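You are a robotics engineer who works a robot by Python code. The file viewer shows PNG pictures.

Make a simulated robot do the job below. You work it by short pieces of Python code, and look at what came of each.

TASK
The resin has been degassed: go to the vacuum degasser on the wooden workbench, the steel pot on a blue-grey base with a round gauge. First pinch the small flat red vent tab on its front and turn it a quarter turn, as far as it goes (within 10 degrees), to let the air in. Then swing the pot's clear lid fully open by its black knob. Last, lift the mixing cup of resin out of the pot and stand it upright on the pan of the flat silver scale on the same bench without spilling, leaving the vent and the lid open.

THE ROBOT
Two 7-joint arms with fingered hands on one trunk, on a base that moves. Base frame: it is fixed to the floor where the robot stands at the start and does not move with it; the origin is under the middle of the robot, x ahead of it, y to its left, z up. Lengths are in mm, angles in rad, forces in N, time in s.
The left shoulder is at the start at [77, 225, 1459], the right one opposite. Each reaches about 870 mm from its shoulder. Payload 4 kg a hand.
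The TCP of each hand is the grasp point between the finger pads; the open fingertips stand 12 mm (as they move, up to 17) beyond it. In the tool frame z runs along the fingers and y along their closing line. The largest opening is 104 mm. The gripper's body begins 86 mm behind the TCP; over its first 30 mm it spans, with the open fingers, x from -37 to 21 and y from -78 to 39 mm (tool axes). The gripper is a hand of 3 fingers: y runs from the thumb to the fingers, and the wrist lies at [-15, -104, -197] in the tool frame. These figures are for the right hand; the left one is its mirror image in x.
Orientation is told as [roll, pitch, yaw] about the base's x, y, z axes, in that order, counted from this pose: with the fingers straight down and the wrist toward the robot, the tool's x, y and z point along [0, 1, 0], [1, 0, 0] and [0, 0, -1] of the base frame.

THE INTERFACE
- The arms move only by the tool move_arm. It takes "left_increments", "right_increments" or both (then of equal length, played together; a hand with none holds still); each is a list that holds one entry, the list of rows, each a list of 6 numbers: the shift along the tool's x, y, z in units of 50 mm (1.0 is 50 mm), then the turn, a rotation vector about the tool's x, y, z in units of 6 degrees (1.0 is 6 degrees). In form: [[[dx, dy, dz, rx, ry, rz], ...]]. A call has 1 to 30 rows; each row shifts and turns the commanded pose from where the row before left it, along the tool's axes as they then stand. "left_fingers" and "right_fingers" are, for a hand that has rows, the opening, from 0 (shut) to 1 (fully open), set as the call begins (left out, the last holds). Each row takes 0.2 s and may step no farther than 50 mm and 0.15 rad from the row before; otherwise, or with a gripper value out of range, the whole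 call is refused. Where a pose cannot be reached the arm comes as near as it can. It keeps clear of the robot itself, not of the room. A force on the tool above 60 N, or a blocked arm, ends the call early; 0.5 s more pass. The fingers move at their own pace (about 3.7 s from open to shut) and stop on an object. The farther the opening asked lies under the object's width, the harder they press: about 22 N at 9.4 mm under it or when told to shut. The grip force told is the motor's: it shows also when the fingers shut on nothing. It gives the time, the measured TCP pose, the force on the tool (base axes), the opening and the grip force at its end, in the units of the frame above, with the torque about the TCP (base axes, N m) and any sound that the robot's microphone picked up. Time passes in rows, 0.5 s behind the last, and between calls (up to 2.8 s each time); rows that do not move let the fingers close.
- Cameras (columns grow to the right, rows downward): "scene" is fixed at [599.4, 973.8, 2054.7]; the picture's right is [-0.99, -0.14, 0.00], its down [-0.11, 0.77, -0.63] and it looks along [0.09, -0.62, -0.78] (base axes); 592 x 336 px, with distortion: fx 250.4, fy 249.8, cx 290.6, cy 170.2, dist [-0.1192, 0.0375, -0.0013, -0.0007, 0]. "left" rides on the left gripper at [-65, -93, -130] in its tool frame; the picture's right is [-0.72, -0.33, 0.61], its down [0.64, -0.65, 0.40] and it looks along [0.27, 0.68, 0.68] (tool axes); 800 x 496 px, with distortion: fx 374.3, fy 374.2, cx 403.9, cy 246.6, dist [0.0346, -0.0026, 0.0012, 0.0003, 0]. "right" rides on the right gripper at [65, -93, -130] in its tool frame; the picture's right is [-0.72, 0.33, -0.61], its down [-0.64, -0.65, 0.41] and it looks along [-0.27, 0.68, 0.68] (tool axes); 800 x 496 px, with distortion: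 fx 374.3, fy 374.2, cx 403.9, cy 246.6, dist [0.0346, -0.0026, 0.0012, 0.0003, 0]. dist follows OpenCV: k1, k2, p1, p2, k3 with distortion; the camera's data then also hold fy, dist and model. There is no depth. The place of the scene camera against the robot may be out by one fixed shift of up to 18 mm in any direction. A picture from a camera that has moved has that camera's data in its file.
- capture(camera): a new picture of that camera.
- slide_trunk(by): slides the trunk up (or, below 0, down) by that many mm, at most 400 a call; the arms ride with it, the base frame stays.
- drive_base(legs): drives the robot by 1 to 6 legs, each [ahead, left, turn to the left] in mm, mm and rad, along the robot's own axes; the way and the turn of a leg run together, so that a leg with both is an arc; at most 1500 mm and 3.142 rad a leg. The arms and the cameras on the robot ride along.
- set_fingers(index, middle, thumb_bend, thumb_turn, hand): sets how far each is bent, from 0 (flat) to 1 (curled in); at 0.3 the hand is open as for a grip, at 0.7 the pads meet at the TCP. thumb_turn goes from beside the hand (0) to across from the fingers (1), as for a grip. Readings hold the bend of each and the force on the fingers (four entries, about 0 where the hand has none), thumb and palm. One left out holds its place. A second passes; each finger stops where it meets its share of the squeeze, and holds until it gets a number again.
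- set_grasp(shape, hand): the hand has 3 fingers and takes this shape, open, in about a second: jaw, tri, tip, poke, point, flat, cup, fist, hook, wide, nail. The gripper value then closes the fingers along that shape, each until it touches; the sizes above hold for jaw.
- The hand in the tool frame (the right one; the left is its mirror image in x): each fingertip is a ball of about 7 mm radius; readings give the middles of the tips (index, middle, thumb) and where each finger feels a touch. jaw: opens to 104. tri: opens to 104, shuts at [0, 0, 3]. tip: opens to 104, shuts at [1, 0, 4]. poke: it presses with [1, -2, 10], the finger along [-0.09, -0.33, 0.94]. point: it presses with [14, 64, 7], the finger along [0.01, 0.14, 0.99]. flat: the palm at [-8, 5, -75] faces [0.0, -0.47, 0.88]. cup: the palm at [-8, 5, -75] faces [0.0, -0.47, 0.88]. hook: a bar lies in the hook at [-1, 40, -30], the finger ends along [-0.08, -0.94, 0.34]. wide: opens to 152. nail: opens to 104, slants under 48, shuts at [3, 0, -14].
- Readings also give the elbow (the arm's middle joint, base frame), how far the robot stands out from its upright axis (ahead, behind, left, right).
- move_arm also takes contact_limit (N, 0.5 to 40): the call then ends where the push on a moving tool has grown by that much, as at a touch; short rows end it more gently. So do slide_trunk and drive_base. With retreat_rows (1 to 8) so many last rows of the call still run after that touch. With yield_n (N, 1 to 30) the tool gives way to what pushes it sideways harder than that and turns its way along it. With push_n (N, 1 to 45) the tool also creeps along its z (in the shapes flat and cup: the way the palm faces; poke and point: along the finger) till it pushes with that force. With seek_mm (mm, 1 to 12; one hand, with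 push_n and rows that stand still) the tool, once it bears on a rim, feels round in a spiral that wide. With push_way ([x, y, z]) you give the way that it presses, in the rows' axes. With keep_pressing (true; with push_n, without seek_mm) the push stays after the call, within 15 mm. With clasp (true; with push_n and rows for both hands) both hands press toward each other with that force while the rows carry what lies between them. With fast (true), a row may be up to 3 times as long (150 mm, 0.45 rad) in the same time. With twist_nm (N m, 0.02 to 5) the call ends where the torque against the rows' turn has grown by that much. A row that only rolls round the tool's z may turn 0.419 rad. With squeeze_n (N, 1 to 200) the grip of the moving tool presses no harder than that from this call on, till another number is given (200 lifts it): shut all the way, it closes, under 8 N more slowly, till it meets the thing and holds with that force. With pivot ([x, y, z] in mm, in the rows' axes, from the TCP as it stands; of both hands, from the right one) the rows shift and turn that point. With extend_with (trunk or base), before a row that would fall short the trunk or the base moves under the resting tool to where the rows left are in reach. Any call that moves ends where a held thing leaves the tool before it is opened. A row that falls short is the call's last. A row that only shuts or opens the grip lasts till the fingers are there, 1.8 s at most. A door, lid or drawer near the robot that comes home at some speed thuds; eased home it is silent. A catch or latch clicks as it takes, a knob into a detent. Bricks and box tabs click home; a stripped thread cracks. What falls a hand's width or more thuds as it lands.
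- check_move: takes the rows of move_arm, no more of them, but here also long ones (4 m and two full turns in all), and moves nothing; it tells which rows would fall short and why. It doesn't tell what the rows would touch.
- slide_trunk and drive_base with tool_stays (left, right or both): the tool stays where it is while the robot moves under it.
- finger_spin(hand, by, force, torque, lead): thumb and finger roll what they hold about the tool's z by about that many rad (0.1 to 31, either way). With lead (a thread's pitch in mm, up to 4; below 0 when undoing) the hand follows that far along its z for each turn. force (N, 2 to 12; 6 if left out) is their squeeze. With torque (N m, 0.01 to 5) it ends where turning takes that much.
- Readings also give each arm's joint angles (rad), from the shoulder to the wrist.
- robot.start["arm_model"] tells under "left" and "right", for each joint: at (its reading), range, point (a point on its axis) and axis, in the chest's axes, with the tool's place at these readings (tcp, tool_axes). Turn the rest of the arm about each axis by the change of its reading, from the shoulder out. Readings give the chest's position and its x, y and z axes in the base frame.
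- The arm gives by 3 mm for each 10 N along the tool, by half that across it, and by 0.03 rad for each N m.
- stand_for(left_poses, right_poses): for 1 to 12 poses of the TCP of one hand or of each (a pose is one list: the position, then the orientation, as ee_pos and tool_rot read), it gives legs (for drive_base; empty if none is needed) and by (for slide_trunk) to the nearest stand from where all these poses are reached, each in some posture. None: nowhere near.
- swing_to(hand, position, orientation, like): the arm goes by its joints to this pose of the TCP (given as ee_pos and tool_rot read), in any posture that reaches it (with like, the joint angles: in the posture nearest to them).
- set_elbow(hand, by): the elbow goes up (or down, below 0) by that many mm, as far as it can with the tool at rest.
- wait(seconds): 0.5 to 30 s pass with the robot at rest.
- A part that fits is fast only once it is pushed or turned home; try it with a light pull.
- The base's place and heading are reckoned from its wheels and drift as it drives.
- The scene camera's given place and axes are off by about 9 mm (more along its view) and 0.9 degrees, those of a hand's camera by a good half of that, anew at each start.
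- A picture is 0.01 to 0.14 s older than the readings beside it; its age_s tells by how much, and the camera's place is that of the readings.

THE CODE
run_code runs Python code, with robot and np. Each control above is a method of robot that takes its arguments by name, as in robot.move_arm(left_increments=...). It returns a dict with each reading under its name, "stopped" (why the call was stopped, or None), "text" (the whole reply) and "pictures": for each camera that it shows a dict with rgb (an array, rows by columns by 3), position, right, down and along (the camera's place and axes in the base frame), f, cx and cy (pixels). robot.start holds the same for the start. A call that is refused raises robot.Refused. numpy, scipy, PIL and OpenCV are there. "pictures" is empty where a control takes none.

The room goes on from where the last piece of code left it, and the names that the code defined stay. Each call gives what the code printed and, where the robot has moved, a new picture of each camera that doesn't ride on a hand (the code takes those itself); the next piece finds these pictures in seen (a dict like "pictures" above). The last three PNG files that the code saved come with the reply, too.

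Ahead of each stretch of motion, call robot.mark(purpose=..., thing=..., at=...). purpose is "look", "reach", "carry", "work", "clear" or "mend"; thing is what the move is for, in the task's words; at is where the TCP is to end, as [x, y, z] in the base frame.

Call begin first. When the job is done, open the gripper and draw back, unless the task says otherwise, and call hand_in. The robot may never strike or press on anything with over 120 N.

Request:
begin()

```text
The code runs in /workdir/runs/start0.
time: 0.0
left_ee_pos: [440.5, 418.5, 1550.0]
left_tool_rot: [-0.001, 0.001, 0.001]
left_contact_force: [-0.5, -0.6, 0.7]
left_torque: [-0.01, 0.01, -0.02]
left_finger_gap: 103.6
left_gripper_force: 0.0
left_shape: jaw
left_bend: [0.3, 0.3, 0.3, 0.97]
left_finger forces: [0.0, 0.0, 0.0, 0.0, 0.0, 0.0]
left_fingertips: [[-6.2, 57.9, 3.0], [10.6, 58.6, 3.7], [-0.3, -58.6, 2.4]]
left_joint angles: [0.325, 1.763, 0.456, 1.822, 1.733, -1.649, 0.414]
left_elbow: [109.9, 532.7, 1543.3]
right_ee_pos: [374.4, -5.7, 1605.3]
right_tool_rot: [-0.003, 0.002, -0.002]
right_contact_force: [0.2, -0.2, 0.2]
right_torque: [0.0, 0.01, -0.03]
right_finger_gap: 103.6
right_gripper_force: 0.0
right_shape: jaw
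right_bend: [0.3, 0.3, 0.3, 0.97]
right_finger forces: [0.1, 0.0, 0.0, 0.0, 0.1, 0.0]
right_fingertips: [[6.8, 58.4, 3.2], [-10.5, 58.6, 4.6], [0.5, -59.1, 1.2]]
right_joint angles: [2.414, 1.026, -1.276, 1.951, -1.22, 1.667, -1.651]
right_elbow: [251.0, -338.9, 1737.7]
trunk travel left (down, up): [-873.0, 67.0]
robot x, y, heading: [2.2, 1.5, -0.006]
stands out: [516.0, 305.0, 604.0, 396.0]
chest position: [2.0, 1.1, 1457.9]
chest axes: [[1.0, 0.0, -0.0017], [0.0, 1.0, -0.0016], [0.0017, 0.0016, 1.0]]
at 0 s; pictures: scene
```

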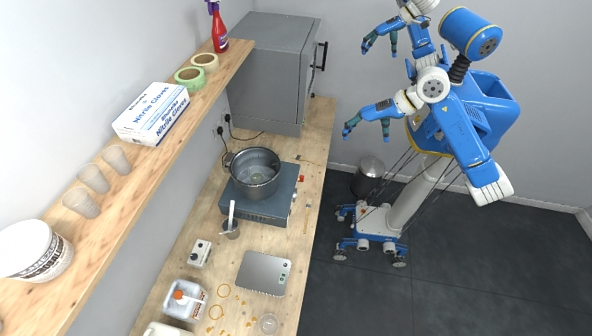

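```python
from PIL import Image
import cv2, json
print(robot.start.keys())
print(robot.start["arm_model"])
P={}
for c in ["scene","left","right"]:
    r=robot.capture(camera=c)
    p=r["pictures"][c]
    P[c]=p
    print(c,{k:v for k,v in p.items() if k!='rgb'})
im=Image.fromarray(P['scene']['rgb']); im.resize((1776,1008),Image.LANCZOS).save('scene.png')
Image.fromarray(P['left']['rgb']).save('left.png')
Image.fromarray(P['right']['rgb']).save('right.png')
```

```text
dict_keys(['stopped', 'text', 'time', 'left_ee_pos', 'left_tool_rot', 'left_contact_force', 'left_torque', 'left_finger_gap', 'left_gripper_force', 'left_shape', 'left_bend', 'left_finger forces', 'left_fingertips', 'left_joint angles', 'left_elbow', 'right_ee_pos', 'right_tool_rot', 'right_contact_force', 'right_torque', 'right_finger_gap', 'right_gripper_force', 'right_shape', 'right_bend', 'right_finger forces', 'right_fingertips', 'right_joint angles', 'right_elbow', 'trunk travel left (down, up)', 'robot x, y, heading', 'stands out', 'chest position', 'chest axes', 'pictures', 'arm_model'])
{'left': {'at': [0.32515, 1.76366, 0.45483, 1.82282, 1.73276, -1.65003, 0.41417], 'range': [[-1.15192, 2.96706], [-0.40143, 2.56563], [-2.56563, 2.56563], [0.03491, 2.51327], [-2.86234, 2.86234], [-2.00713, 2.00713], [-3.00197, 3.00197]], 'point': [[67.5, 152.7, 1.2], [74.1, 222.4, 2.4], [77.3, 316.4, 21.4], [106.2, 530.9, 86.5], [182.1, 517.0, 160.1], [330.1, 429.4, 293.6], [363.3, 429.5, 249.7]], 'axis': [[0.0005, -0.9549, -0.297], [0.9471, -0.0949, 0.3067], [-0.0338, -0.9795, -0.1986], [0.7028, 0.118, -0.7016], [-0.6797, 0.4024, -0.6132], [-0.3206, -0.915, -0.245], [-0.6038, -0.0019, 0.7971]], 'slides': [False, False, False, False, False, False, False], 'tcp': [435.0, 414.8, 96.6], 'tool_axes': [[-0.0002, 1.0, 0.0022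], [1.0, 0.0002, 0.0025], [0.0025, 0.0022, -1.0]]}, 'right': {'at': [2.41327, 1.02608, -1.27601, 1.95145, -1.21946, 1.66627, -1.65108], 'range': [[-1.15192, 2.96706], [-0.40143, 2.56563], [-2.56563, 2.56563], [0.03491, 2.51327], [-2.86234, 2.86234], [-2.00713, 2.00713], [-3.00197, 3.00197]], 'point': [[67.5, -157.3, 0.7], [81.2, -216.7, 35.2], [128.9, -261.8, 105.2], [246.2, -340.8, 281.5], [263.0, -242.5, 319.5], [264.3, -26.7, 347.0], [297.5, -26.6, 303.1]], 'axis': [[-0.0005, -0.9558, 0.294], [0.7474, -0.1957, -0.6349], [0.4965, -0.4705, 0.7295], [-0.8434, -0.0627, 0.5336], [0.0061, 0.992, 0.1263], [-0.7946, 0.0815, -0.6016], [0.6037, 0.0017, -0.7972]], 'slides': [False, False, False, False, False, False, False], 'tcp': [369.2, -11.1, 150.0], 'tool_axes': [[0.0, 1.0, 0.0022], [1.0, 0.0, 0.0024], [0.0024, 0.0022, -1.0]]}}
scene {'position': array([ 599.4,  973.8, 2054.7]), 'right': array([-0.9902, -0.1399,  0.    ]), 'down': array([-0.1091,  0.7722, -0.626 ]), 'along': array([ 0.0876, -0.6198, -0.7798]), 'f': 250.4, 'cx': 290.6, 'cy': 170.2, 'fy': 249.8, 'dist': array([-0.1192,  0.0375, -0.0013, -0.0007,  0.    ]), 'model': 'radial', 'age_s': 0.047}
left {'position': array([ 345.9,  354.1, 1679.2]), 'right': array([-0.326 , -0.7199, -0.6128]), 'down': array([-0.653 ,  0.6401, -0.4047]), 'along': array([ 0.6836,  0.2683, -0.6787]), 'f': 374.3, 'cx': 403.9, 'cy': 246.6, 'fy': 374.2, 'dist': array([ 0.0346, -0.0026,  0.0012,  0.0003,  0.    ]), 'model': 'radial', 'age_s': 0.037}
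right {'position': array([ 281.2,   58.5, 1734. ]), 'right': array([ 0.3288, -0.7182,  0.6131]), 'down': array([-0.6532, -0.6419, -0.4016]), 'along': array([ 0.6821, -0.2684, -0.6802]), 'f': 374.3, 'cx': 403.9, 'cy': 246.6, 'fy': 374.2, 'dist': array([ 0.0346, -0.0026,  0.0012,  0.0003,  0.    ]), 'model': 'radial', 'age_s': 0.049}
at 0 s; pictures: scene.png, left.png, right.png
```

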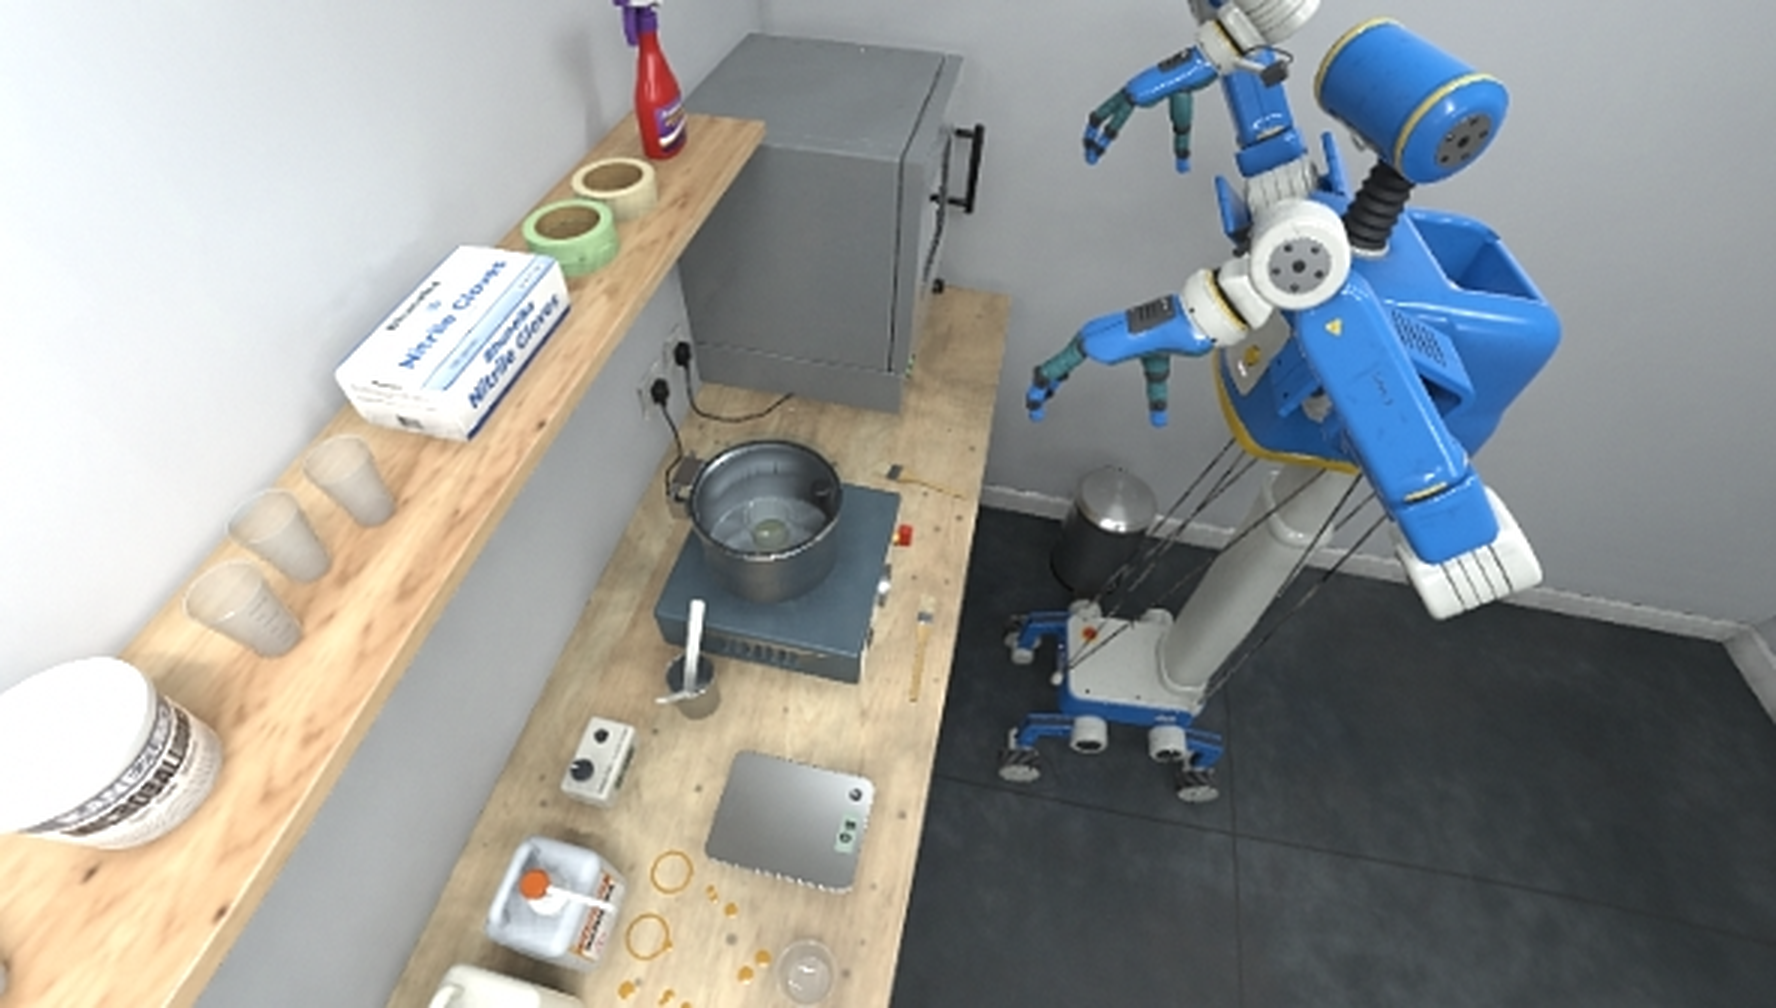

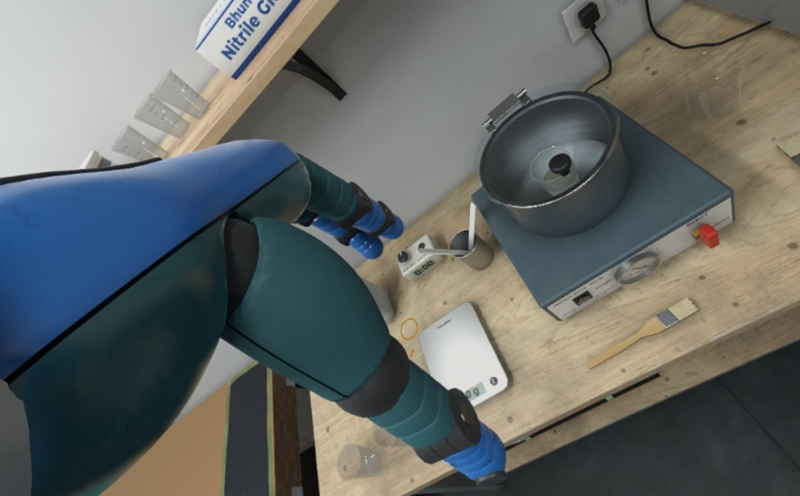

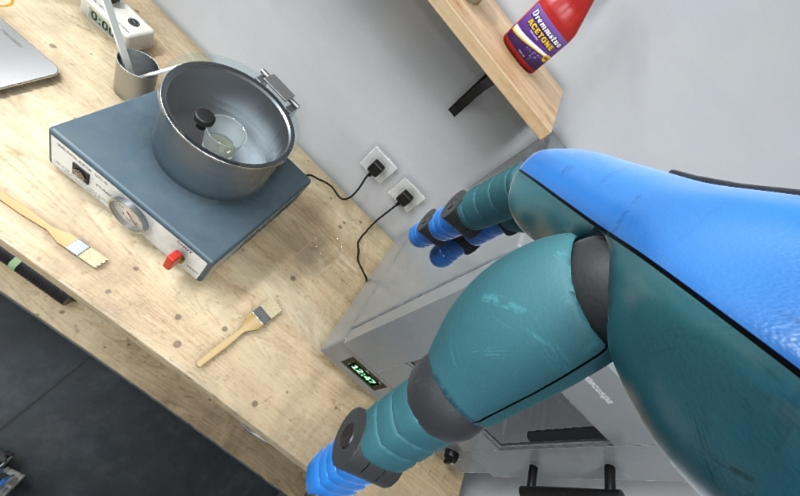

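```python
from PIL import ImageDraw
def crop(p,box,s,name,grid=20,pts=None):
    im=Image.fromarray(p['rgb']).crop(box).resize(((box[2]-box[0])*s,(box[3]-box[1])*s),Image.BICUBIC)
    d=ImageDraw.Draw(im)
    if grid:
        for x in range((box[0]//grid+1)*grid,box[2],grid):
            X=(x-box[0]+.5)*s; d.line([X,0,X,8],fill=(255,255,0)); d.text((X+2,8),str(x),fill=(255,0,0))
            for y in range((box[1]//grid+1)*grid,box[3],grid):
                Y=(y-box[1]+.5)*s; d.line([X-2,Y,X+2,Y],fill=(0,255,0)); d.line([X,Y-2,X,Y+2],fill=(0,255,0))
        for y in range((box[1]//grid+1)*grid,box[3],grid):
            Y=(y-box[1]+.5)*s; d.line([0,Y,8,Y],fill=(255,255,0)); d.text((10,Y-5),str(y),fill=(255,0,0))
    if pts is not None:
        for q in pts:
            u,v=proj(p,q); X=(u-box[0]+.5)*s;Y=(v-box[1]+.5)*s
            d.ellipse([X-1.5,Y-1.5,X+1.5,Y+1.5],fill=(255,0,255))
    im.save(name)
def Kd(p): return np.array([[p['f'],0,p['cx']],[0,p['fy'],p['cy']],[0,0,1]]),np.array(p['dist'],float)
def ray(p,uv):
    K,D=Kd(p)
    x,y=cv2.undistortPointsIter(np.array([[uv]],float),K,D,None,None,(3,100,1e-9))[0,0]
    d=x*p['right']+y*p['down']+p['along']
    return np.array(p['position'],float),d/np.linalg.norm(d)
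def proj(p,X):
    K,D=Kd(p); v=np.array(X,float)-p['position']
    M=np.array([p['right'],p['down'],p['along']]).T
    c=np.linalg.solve(M,v)
    return cv2.projectPoints(c[None],np.zeros(3),np.zeros(3),K,D)[0][0,0]
def tri(*obs):
    A=np.zeros((3,3));b=np.zeros(3);rs=[]
    for p,uv in obs:
        o,d=ray(p,uv);M=np.eye(3)-np.outer(d,d);A+=M;b+=M@o;rs.append((o,M))
    X=np.linalg.solve(A,b)
    return X.round(1),[round(float(np.linalg.norm(M@(X-o))),1) for o,M in rs]
def onz(p,uv,z):
    o,d=ray(p,uv);return (o+d*(z-o[2])/d[2]).round(1)
crop(P['left'],(460,70,760,330),5,'a.png')
crop(P['right'],(30,40,330,300),5,'b.png')
crop(P['scene'],(200,130,330,310),7,'c.png',10)
```

```text
at 0 s; pictures: a.png, b.png, c.png
```

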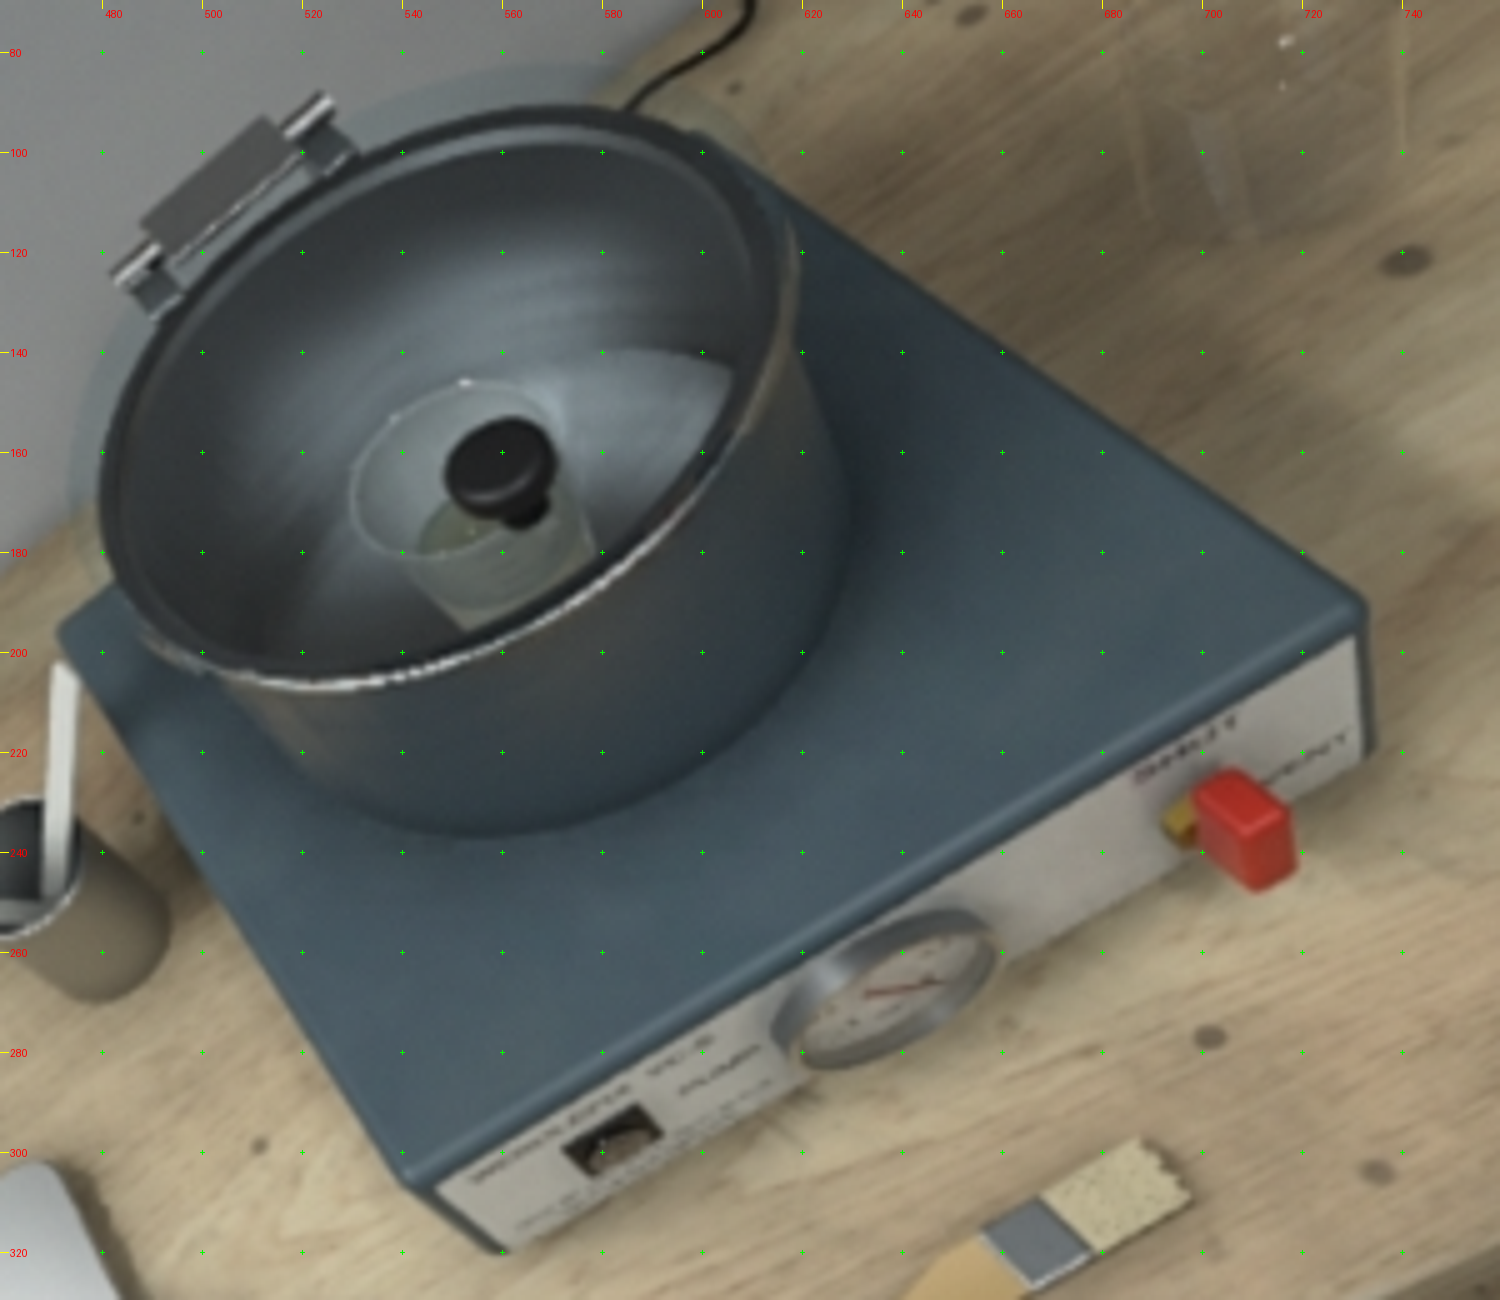

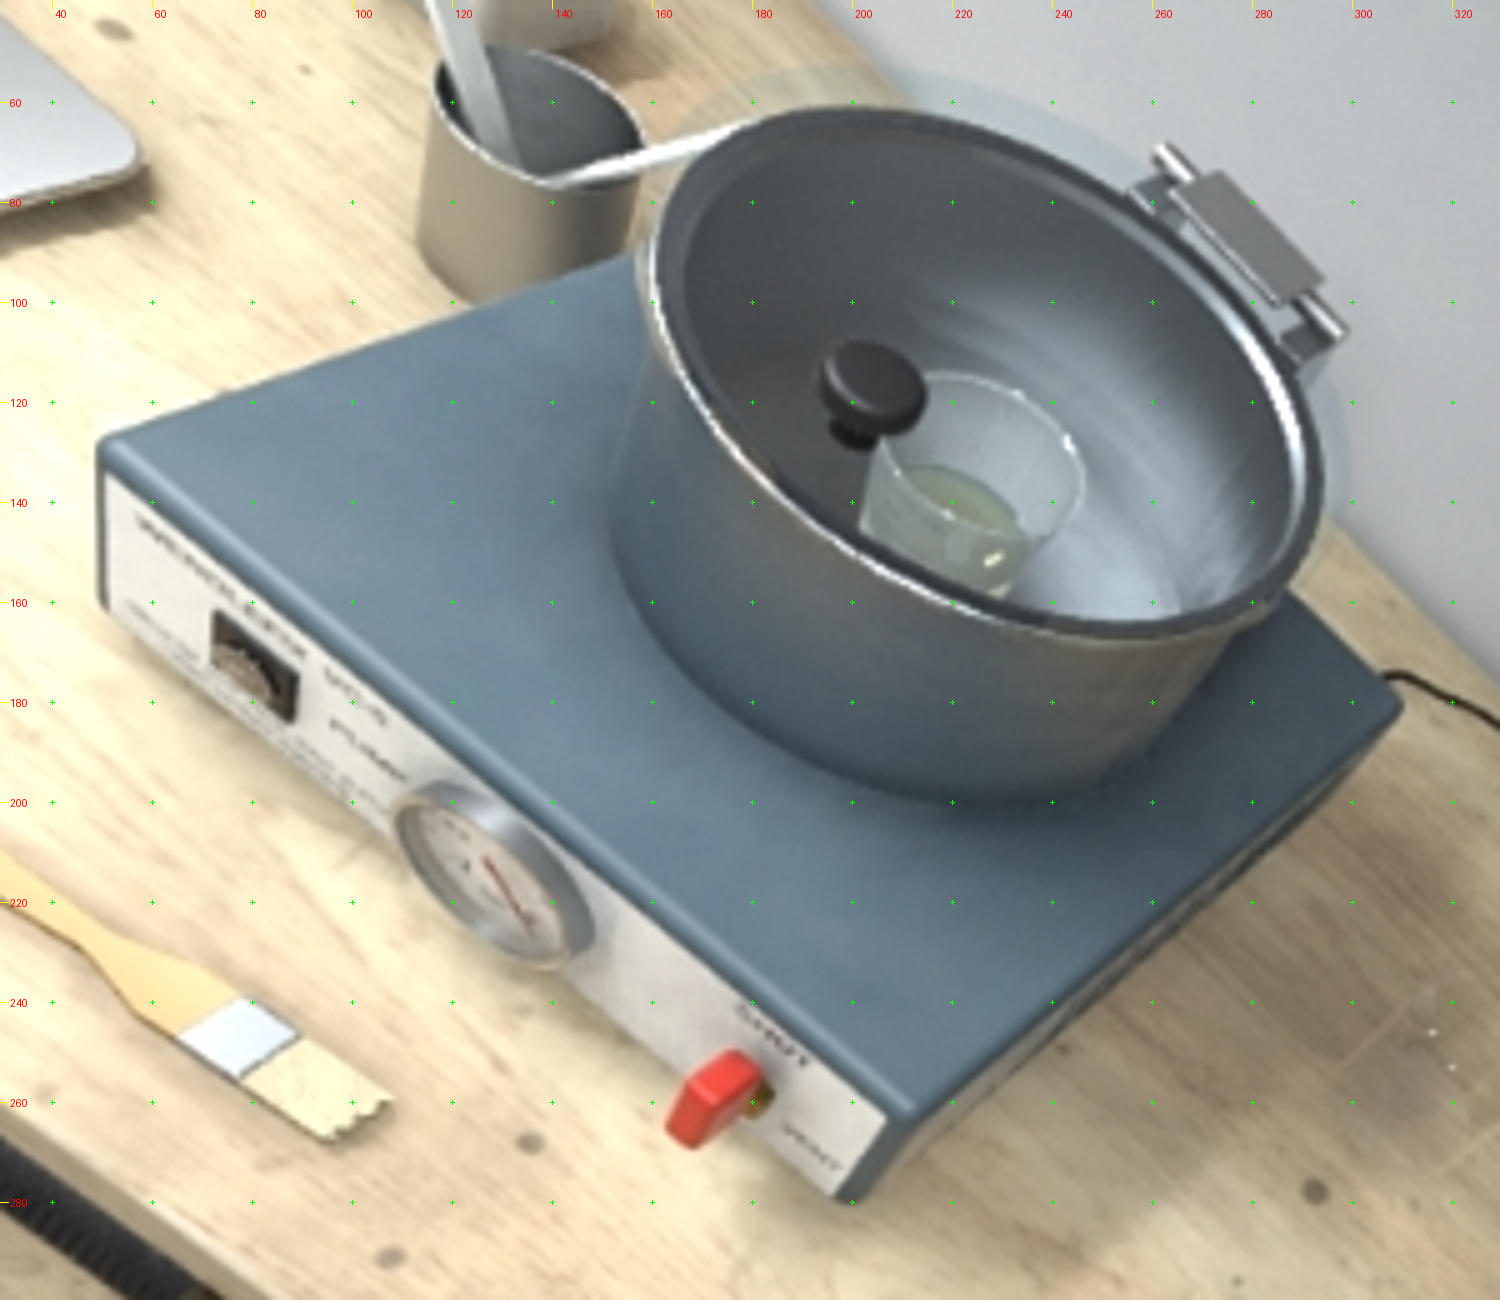

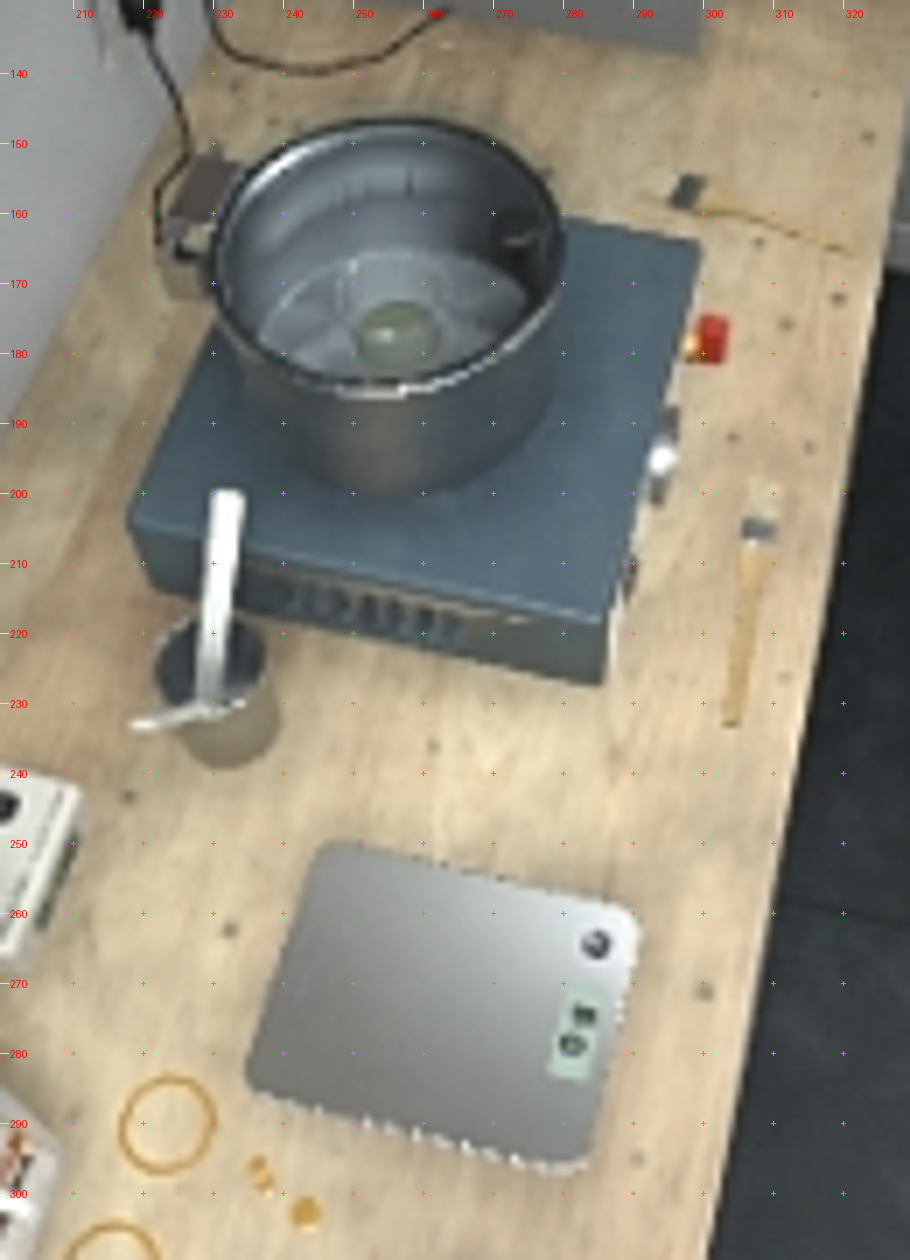

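```python
L,R,S=P['left'],P['right'],P['scene']
pts={
'knobtop':[(L,(559.3,161.5)),(R,(204.5,115.5)),(S,(273.5,162))],
'knobfoot':[(L,(564,171)),(R,(200.3,125.5))],
'hingeL':[(L,(482.5,125.5)),(R,(261.3,69.5))],
'hingeR':[(L,(525,89.5)),(R,(298,106.5))],
'baseFL_top':[(L,(541,304)),(R,(50,128.5)),(S,(285.5,218))],
'baseFR_top':[(L,(732,190)),(R,(212,261.5)),(S,(299.3,164))],
'baseBL_top':[(L,(471,196)),(S,(217.5,204))],
'baseFL_bot':[(L,(560,320)),(R,(50,161.5)),(S,(285.5,227.5))],
'baseFR_bot':[(L,(734.5,220)),(R,(199,280.5))],
'tabtop':[(L,(707.5,229.5)),(R,(174,254.8)),(S,(301.5,175.5))],
'tabfront':[(L,(713.7,239.5)),(R,(167.3,262.5))],
'gauge':[(L,(639,268.5)),(R,(127,216))],
'brushferrule':[(L,(666.5,318)),(R,(77.5,246.8)),(S,(308,205))],
'knot1':[(L,(701.5,277)),(R,(135.5,268)),(S,(304.3,192))],
'knot2':[(L,(735,304)),(R,(107.8,291)),(S,(315.2,193.3))],
'knot3':[(L,(741,121.7)),(R,(292.5,277.8))],
'cuprim':[(L,(550.5,163.5)),(R,(226,130.5))],
'potrim':[(L,(548.5,148.5)),(R,(226.5,113.5)),(S,(255,166))],
}
for k,o in pts.items():
    print(k,tri(*o), tri(*o[:2]))
crop(L,(380,220,560,490),5,'a.png')
crop(L,(640,0,800,160),6,'b.png')
crop(R,(180,200,400,400),5,'c.png')
```

```text
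knobtop (array([ 762.8,  258.8, 1186.3]), [9.3, 17.3, 19.1]) (array([ 727.3,  258.9, 1214.7]), [3.1, 3.1])
knobfoot (array([ 728.8,  259.6, 1187.8]), [3.7, 3.7]) (array([ 728.8,  259.6, 1187.8]), [3.7, 3.7])
hingeL (array([ 942.6,  289.8, 1185.7]), [3.9, 3.9]) (array([ 942.6,  289.8, 1185.7]), [3.9, 3.9])
hingeR (array([ 937.5,  194.1, 1184. ]), [3.1, 3.1]) (array([ 937.5,  194.1, 1184. ]), [3.1, 3.1])
baseFL_top (array([ 679.6,  433.7, 1000.3]), [8.1, 20.7, 22.4]) (array([ 646.2,  422.7, 1043.5]), [6.1, 6.1])
baseFR_top (array([ 653.5,   97.8, 1000.6]), [11.5, 19.6, 24.3]) (array([ 622.5,  107.6, 1039.9]), [3.8, 3.8])
baseBL_top (array([1041.9,  397.9,  979.2]), [13.2, 13.2]) (array([1041.9,  397.9,  979.2]), [13.2, 13.2])
baseFL_bot (array([679.1, 434. , 898.3]), [9.3, 21.5, 24.7]) (array([644.6, 423. , 948.2]), [5.9, 5.9])
baseFR_bot (array([622.7, 106.3, 940.8]), [4.1, 4.1]) (array([622.7, 106.3, 940.8]), [4.1, 4.1])
tabtop (array([633.1, 156.3, 976.3]), [10.5, 20.4, 24.9]) (array([ 603.9,  162.6, 1015.2]), [4.7, 4.7])
tabfront (array([594.4, 163.3, 994.5]), [4.8, 4.8]) (array([594.4, 163.3, 994.5]), [4.8, 4.8])
gauge (array([621.8, 265.5, 994.6]), [4.9, 4.9]) (array([621.8, 265.5, 994.6]), [4.9, 4.9])
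brushferrule (array([578.7, 286.9, 896.9]), [9.8, 20.7, 26.4]) (array([553.3, 286.5, 936.1]), [5.2, 5.2])
knot1 (array([608.1, 198.2, 884.2]), [10.7, 20.6, 25.8]) (array([580. , 202.1, 928.2]), [4.9, 4.9])
knot2 (array([546.3, 198.4, 885.6]), [10.5, 20.3, 26.2]) (array([522.4, 202.2, 926.4]), [4.9, 4.9])
knot3 (array([763.7, -39.8, 928.4]), [4.7, 4.7]) (array([763.7, -39.8, 928.4]), [4.7, 4.7])
cuprim (array([ 811.2,  251.9, 1124.3]), [3.6, 3.6]) (array([ 811.2,  251.9, 1124.3]), [3.6, 3.6])
potrim (array([ 848.9,  253. , 1135.7]), [20.0, 25.6, 25.2]) (array([ 776.8,  250.4, 1197.5]), [2.5, 2.5])
at 0 s; pictures: a.png, b.png, c.png
```

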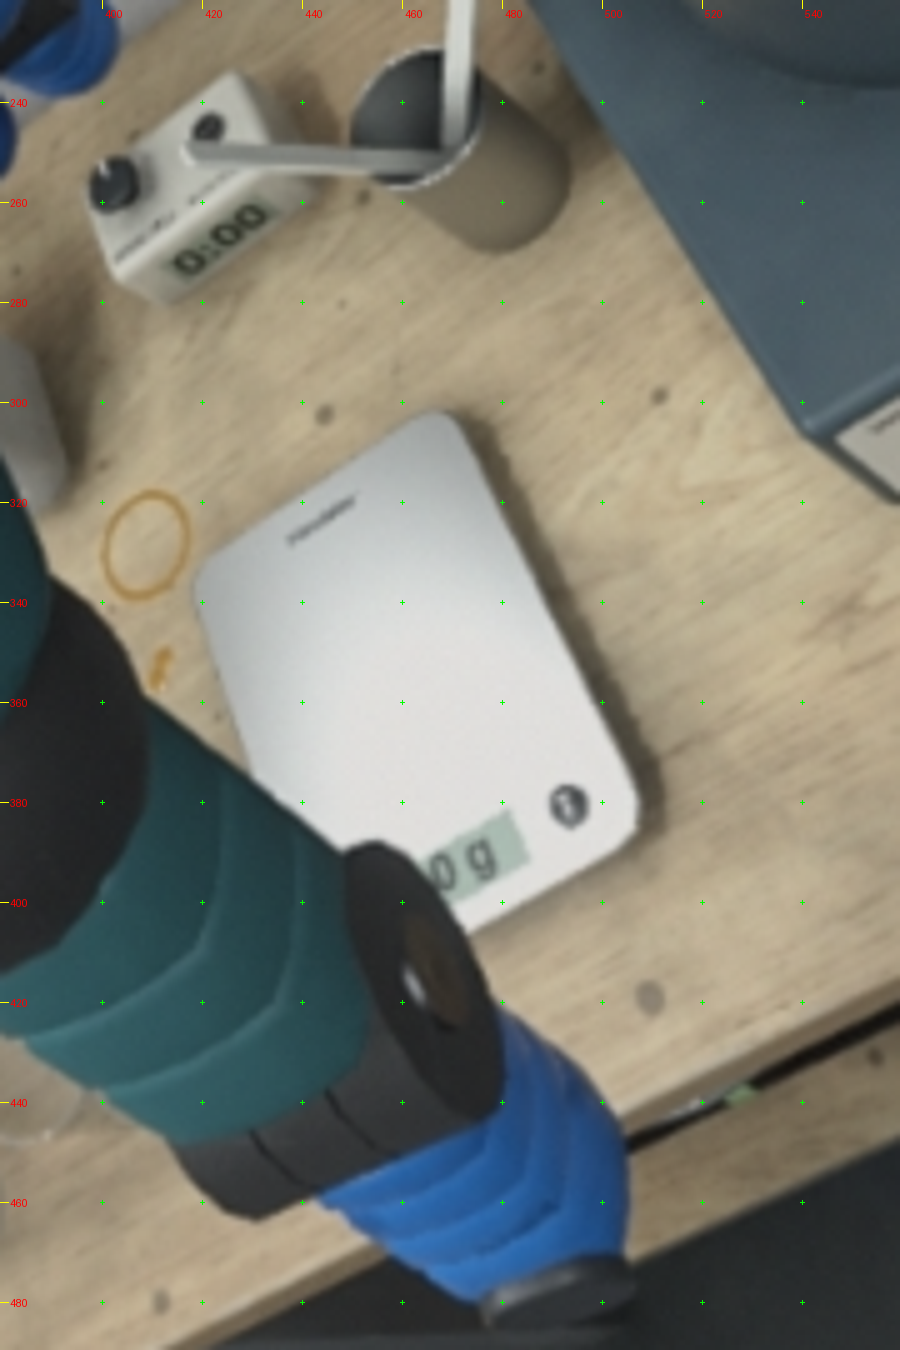

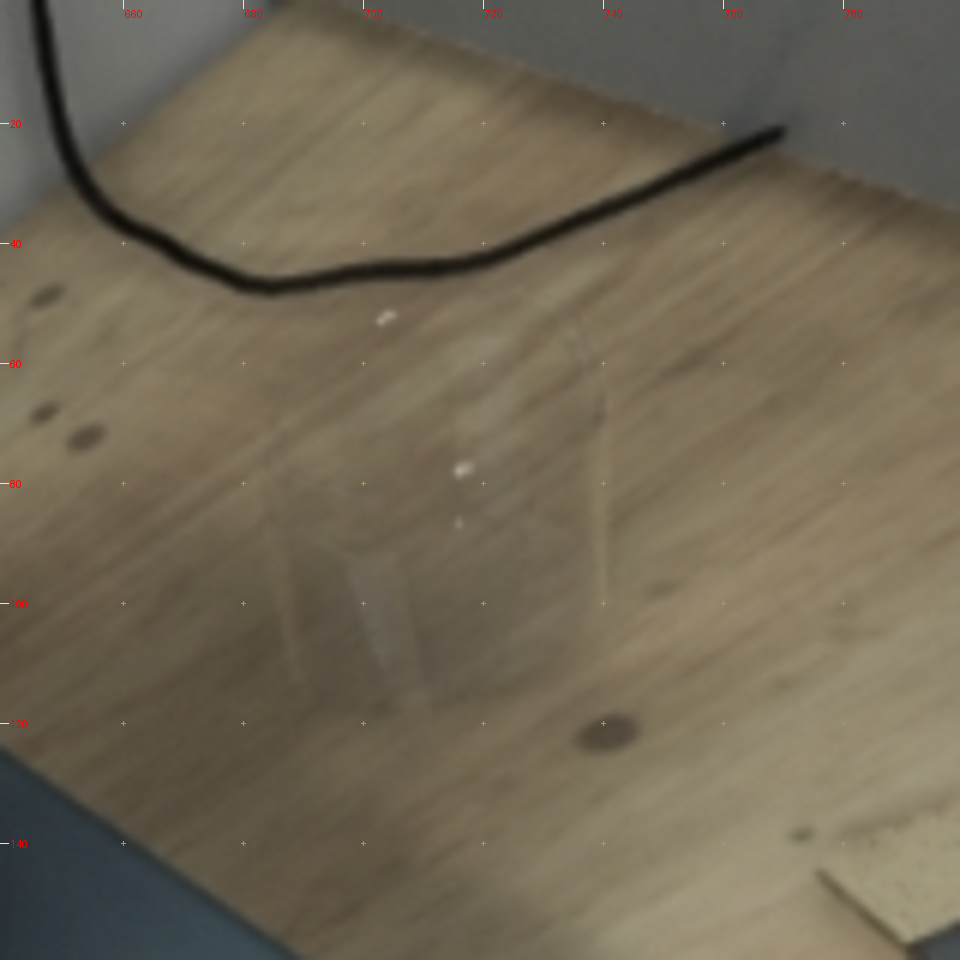

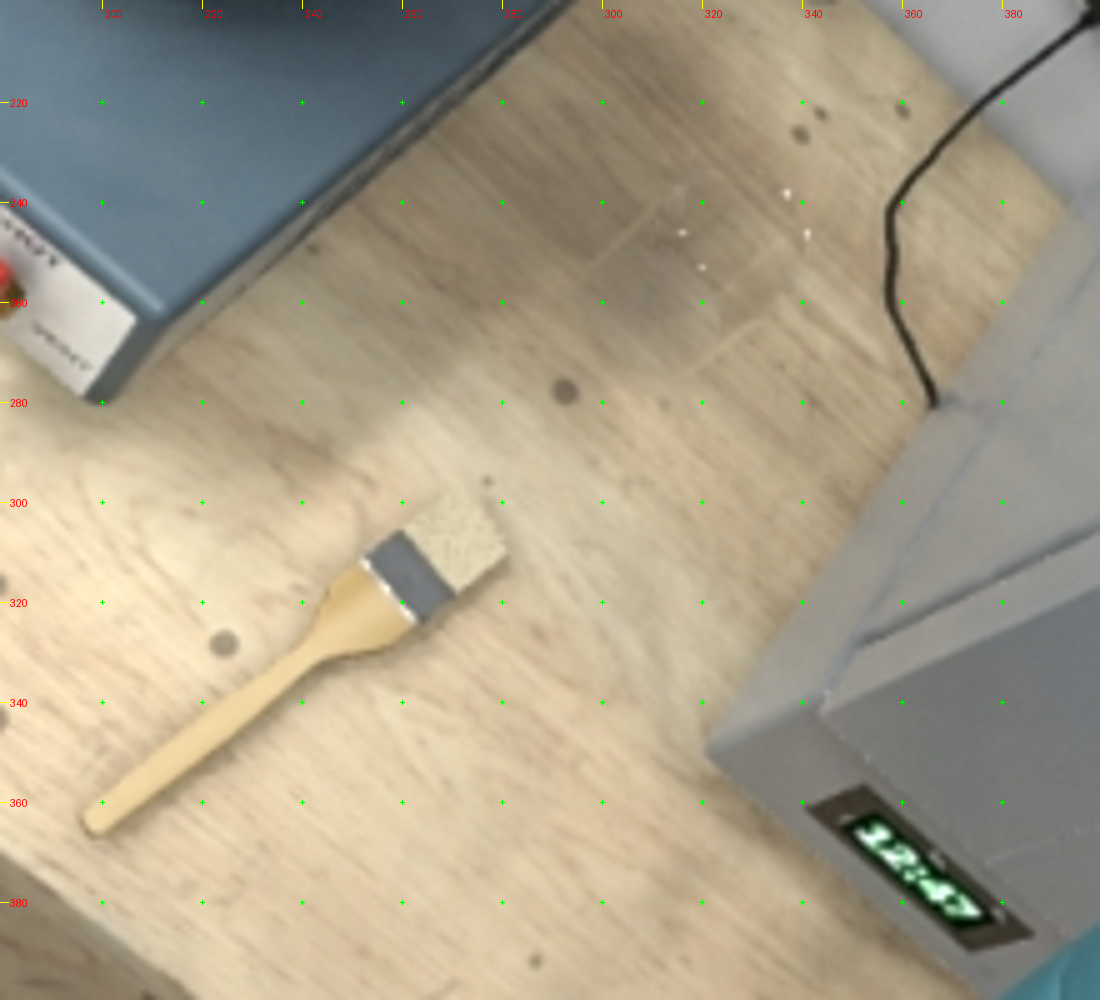

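```python
def avgcap(c,n=8):
    ps=[robot.capture(camera=c) for i in range(n)]
    p=dict(ps[-1]['pictures'][c]); p['rgb']=np.mean([q['pictures'][c]['rgb'].astype(float) for q in ps],0).round().astype(np.uint8)
    p['cam']=c; p['rd']={k:v for k,v in ps[-1].items() if k not in('pictures',)}
    return p
L=avgcap('left');R=avgcap('right');S=avgcap('scene')
print(L['rd'])
crop(S,(330,10,430,160),8,'a.png',10)
crop(L,(180,0,420,280),5,'b.png')
crop(R,(340,0,620,280),5,'c.png')
```

```text
{'stopped': None, 'text': 'taken', 'taken': ''}
at 0 s; pictures: a.png, b.png, c.png
```

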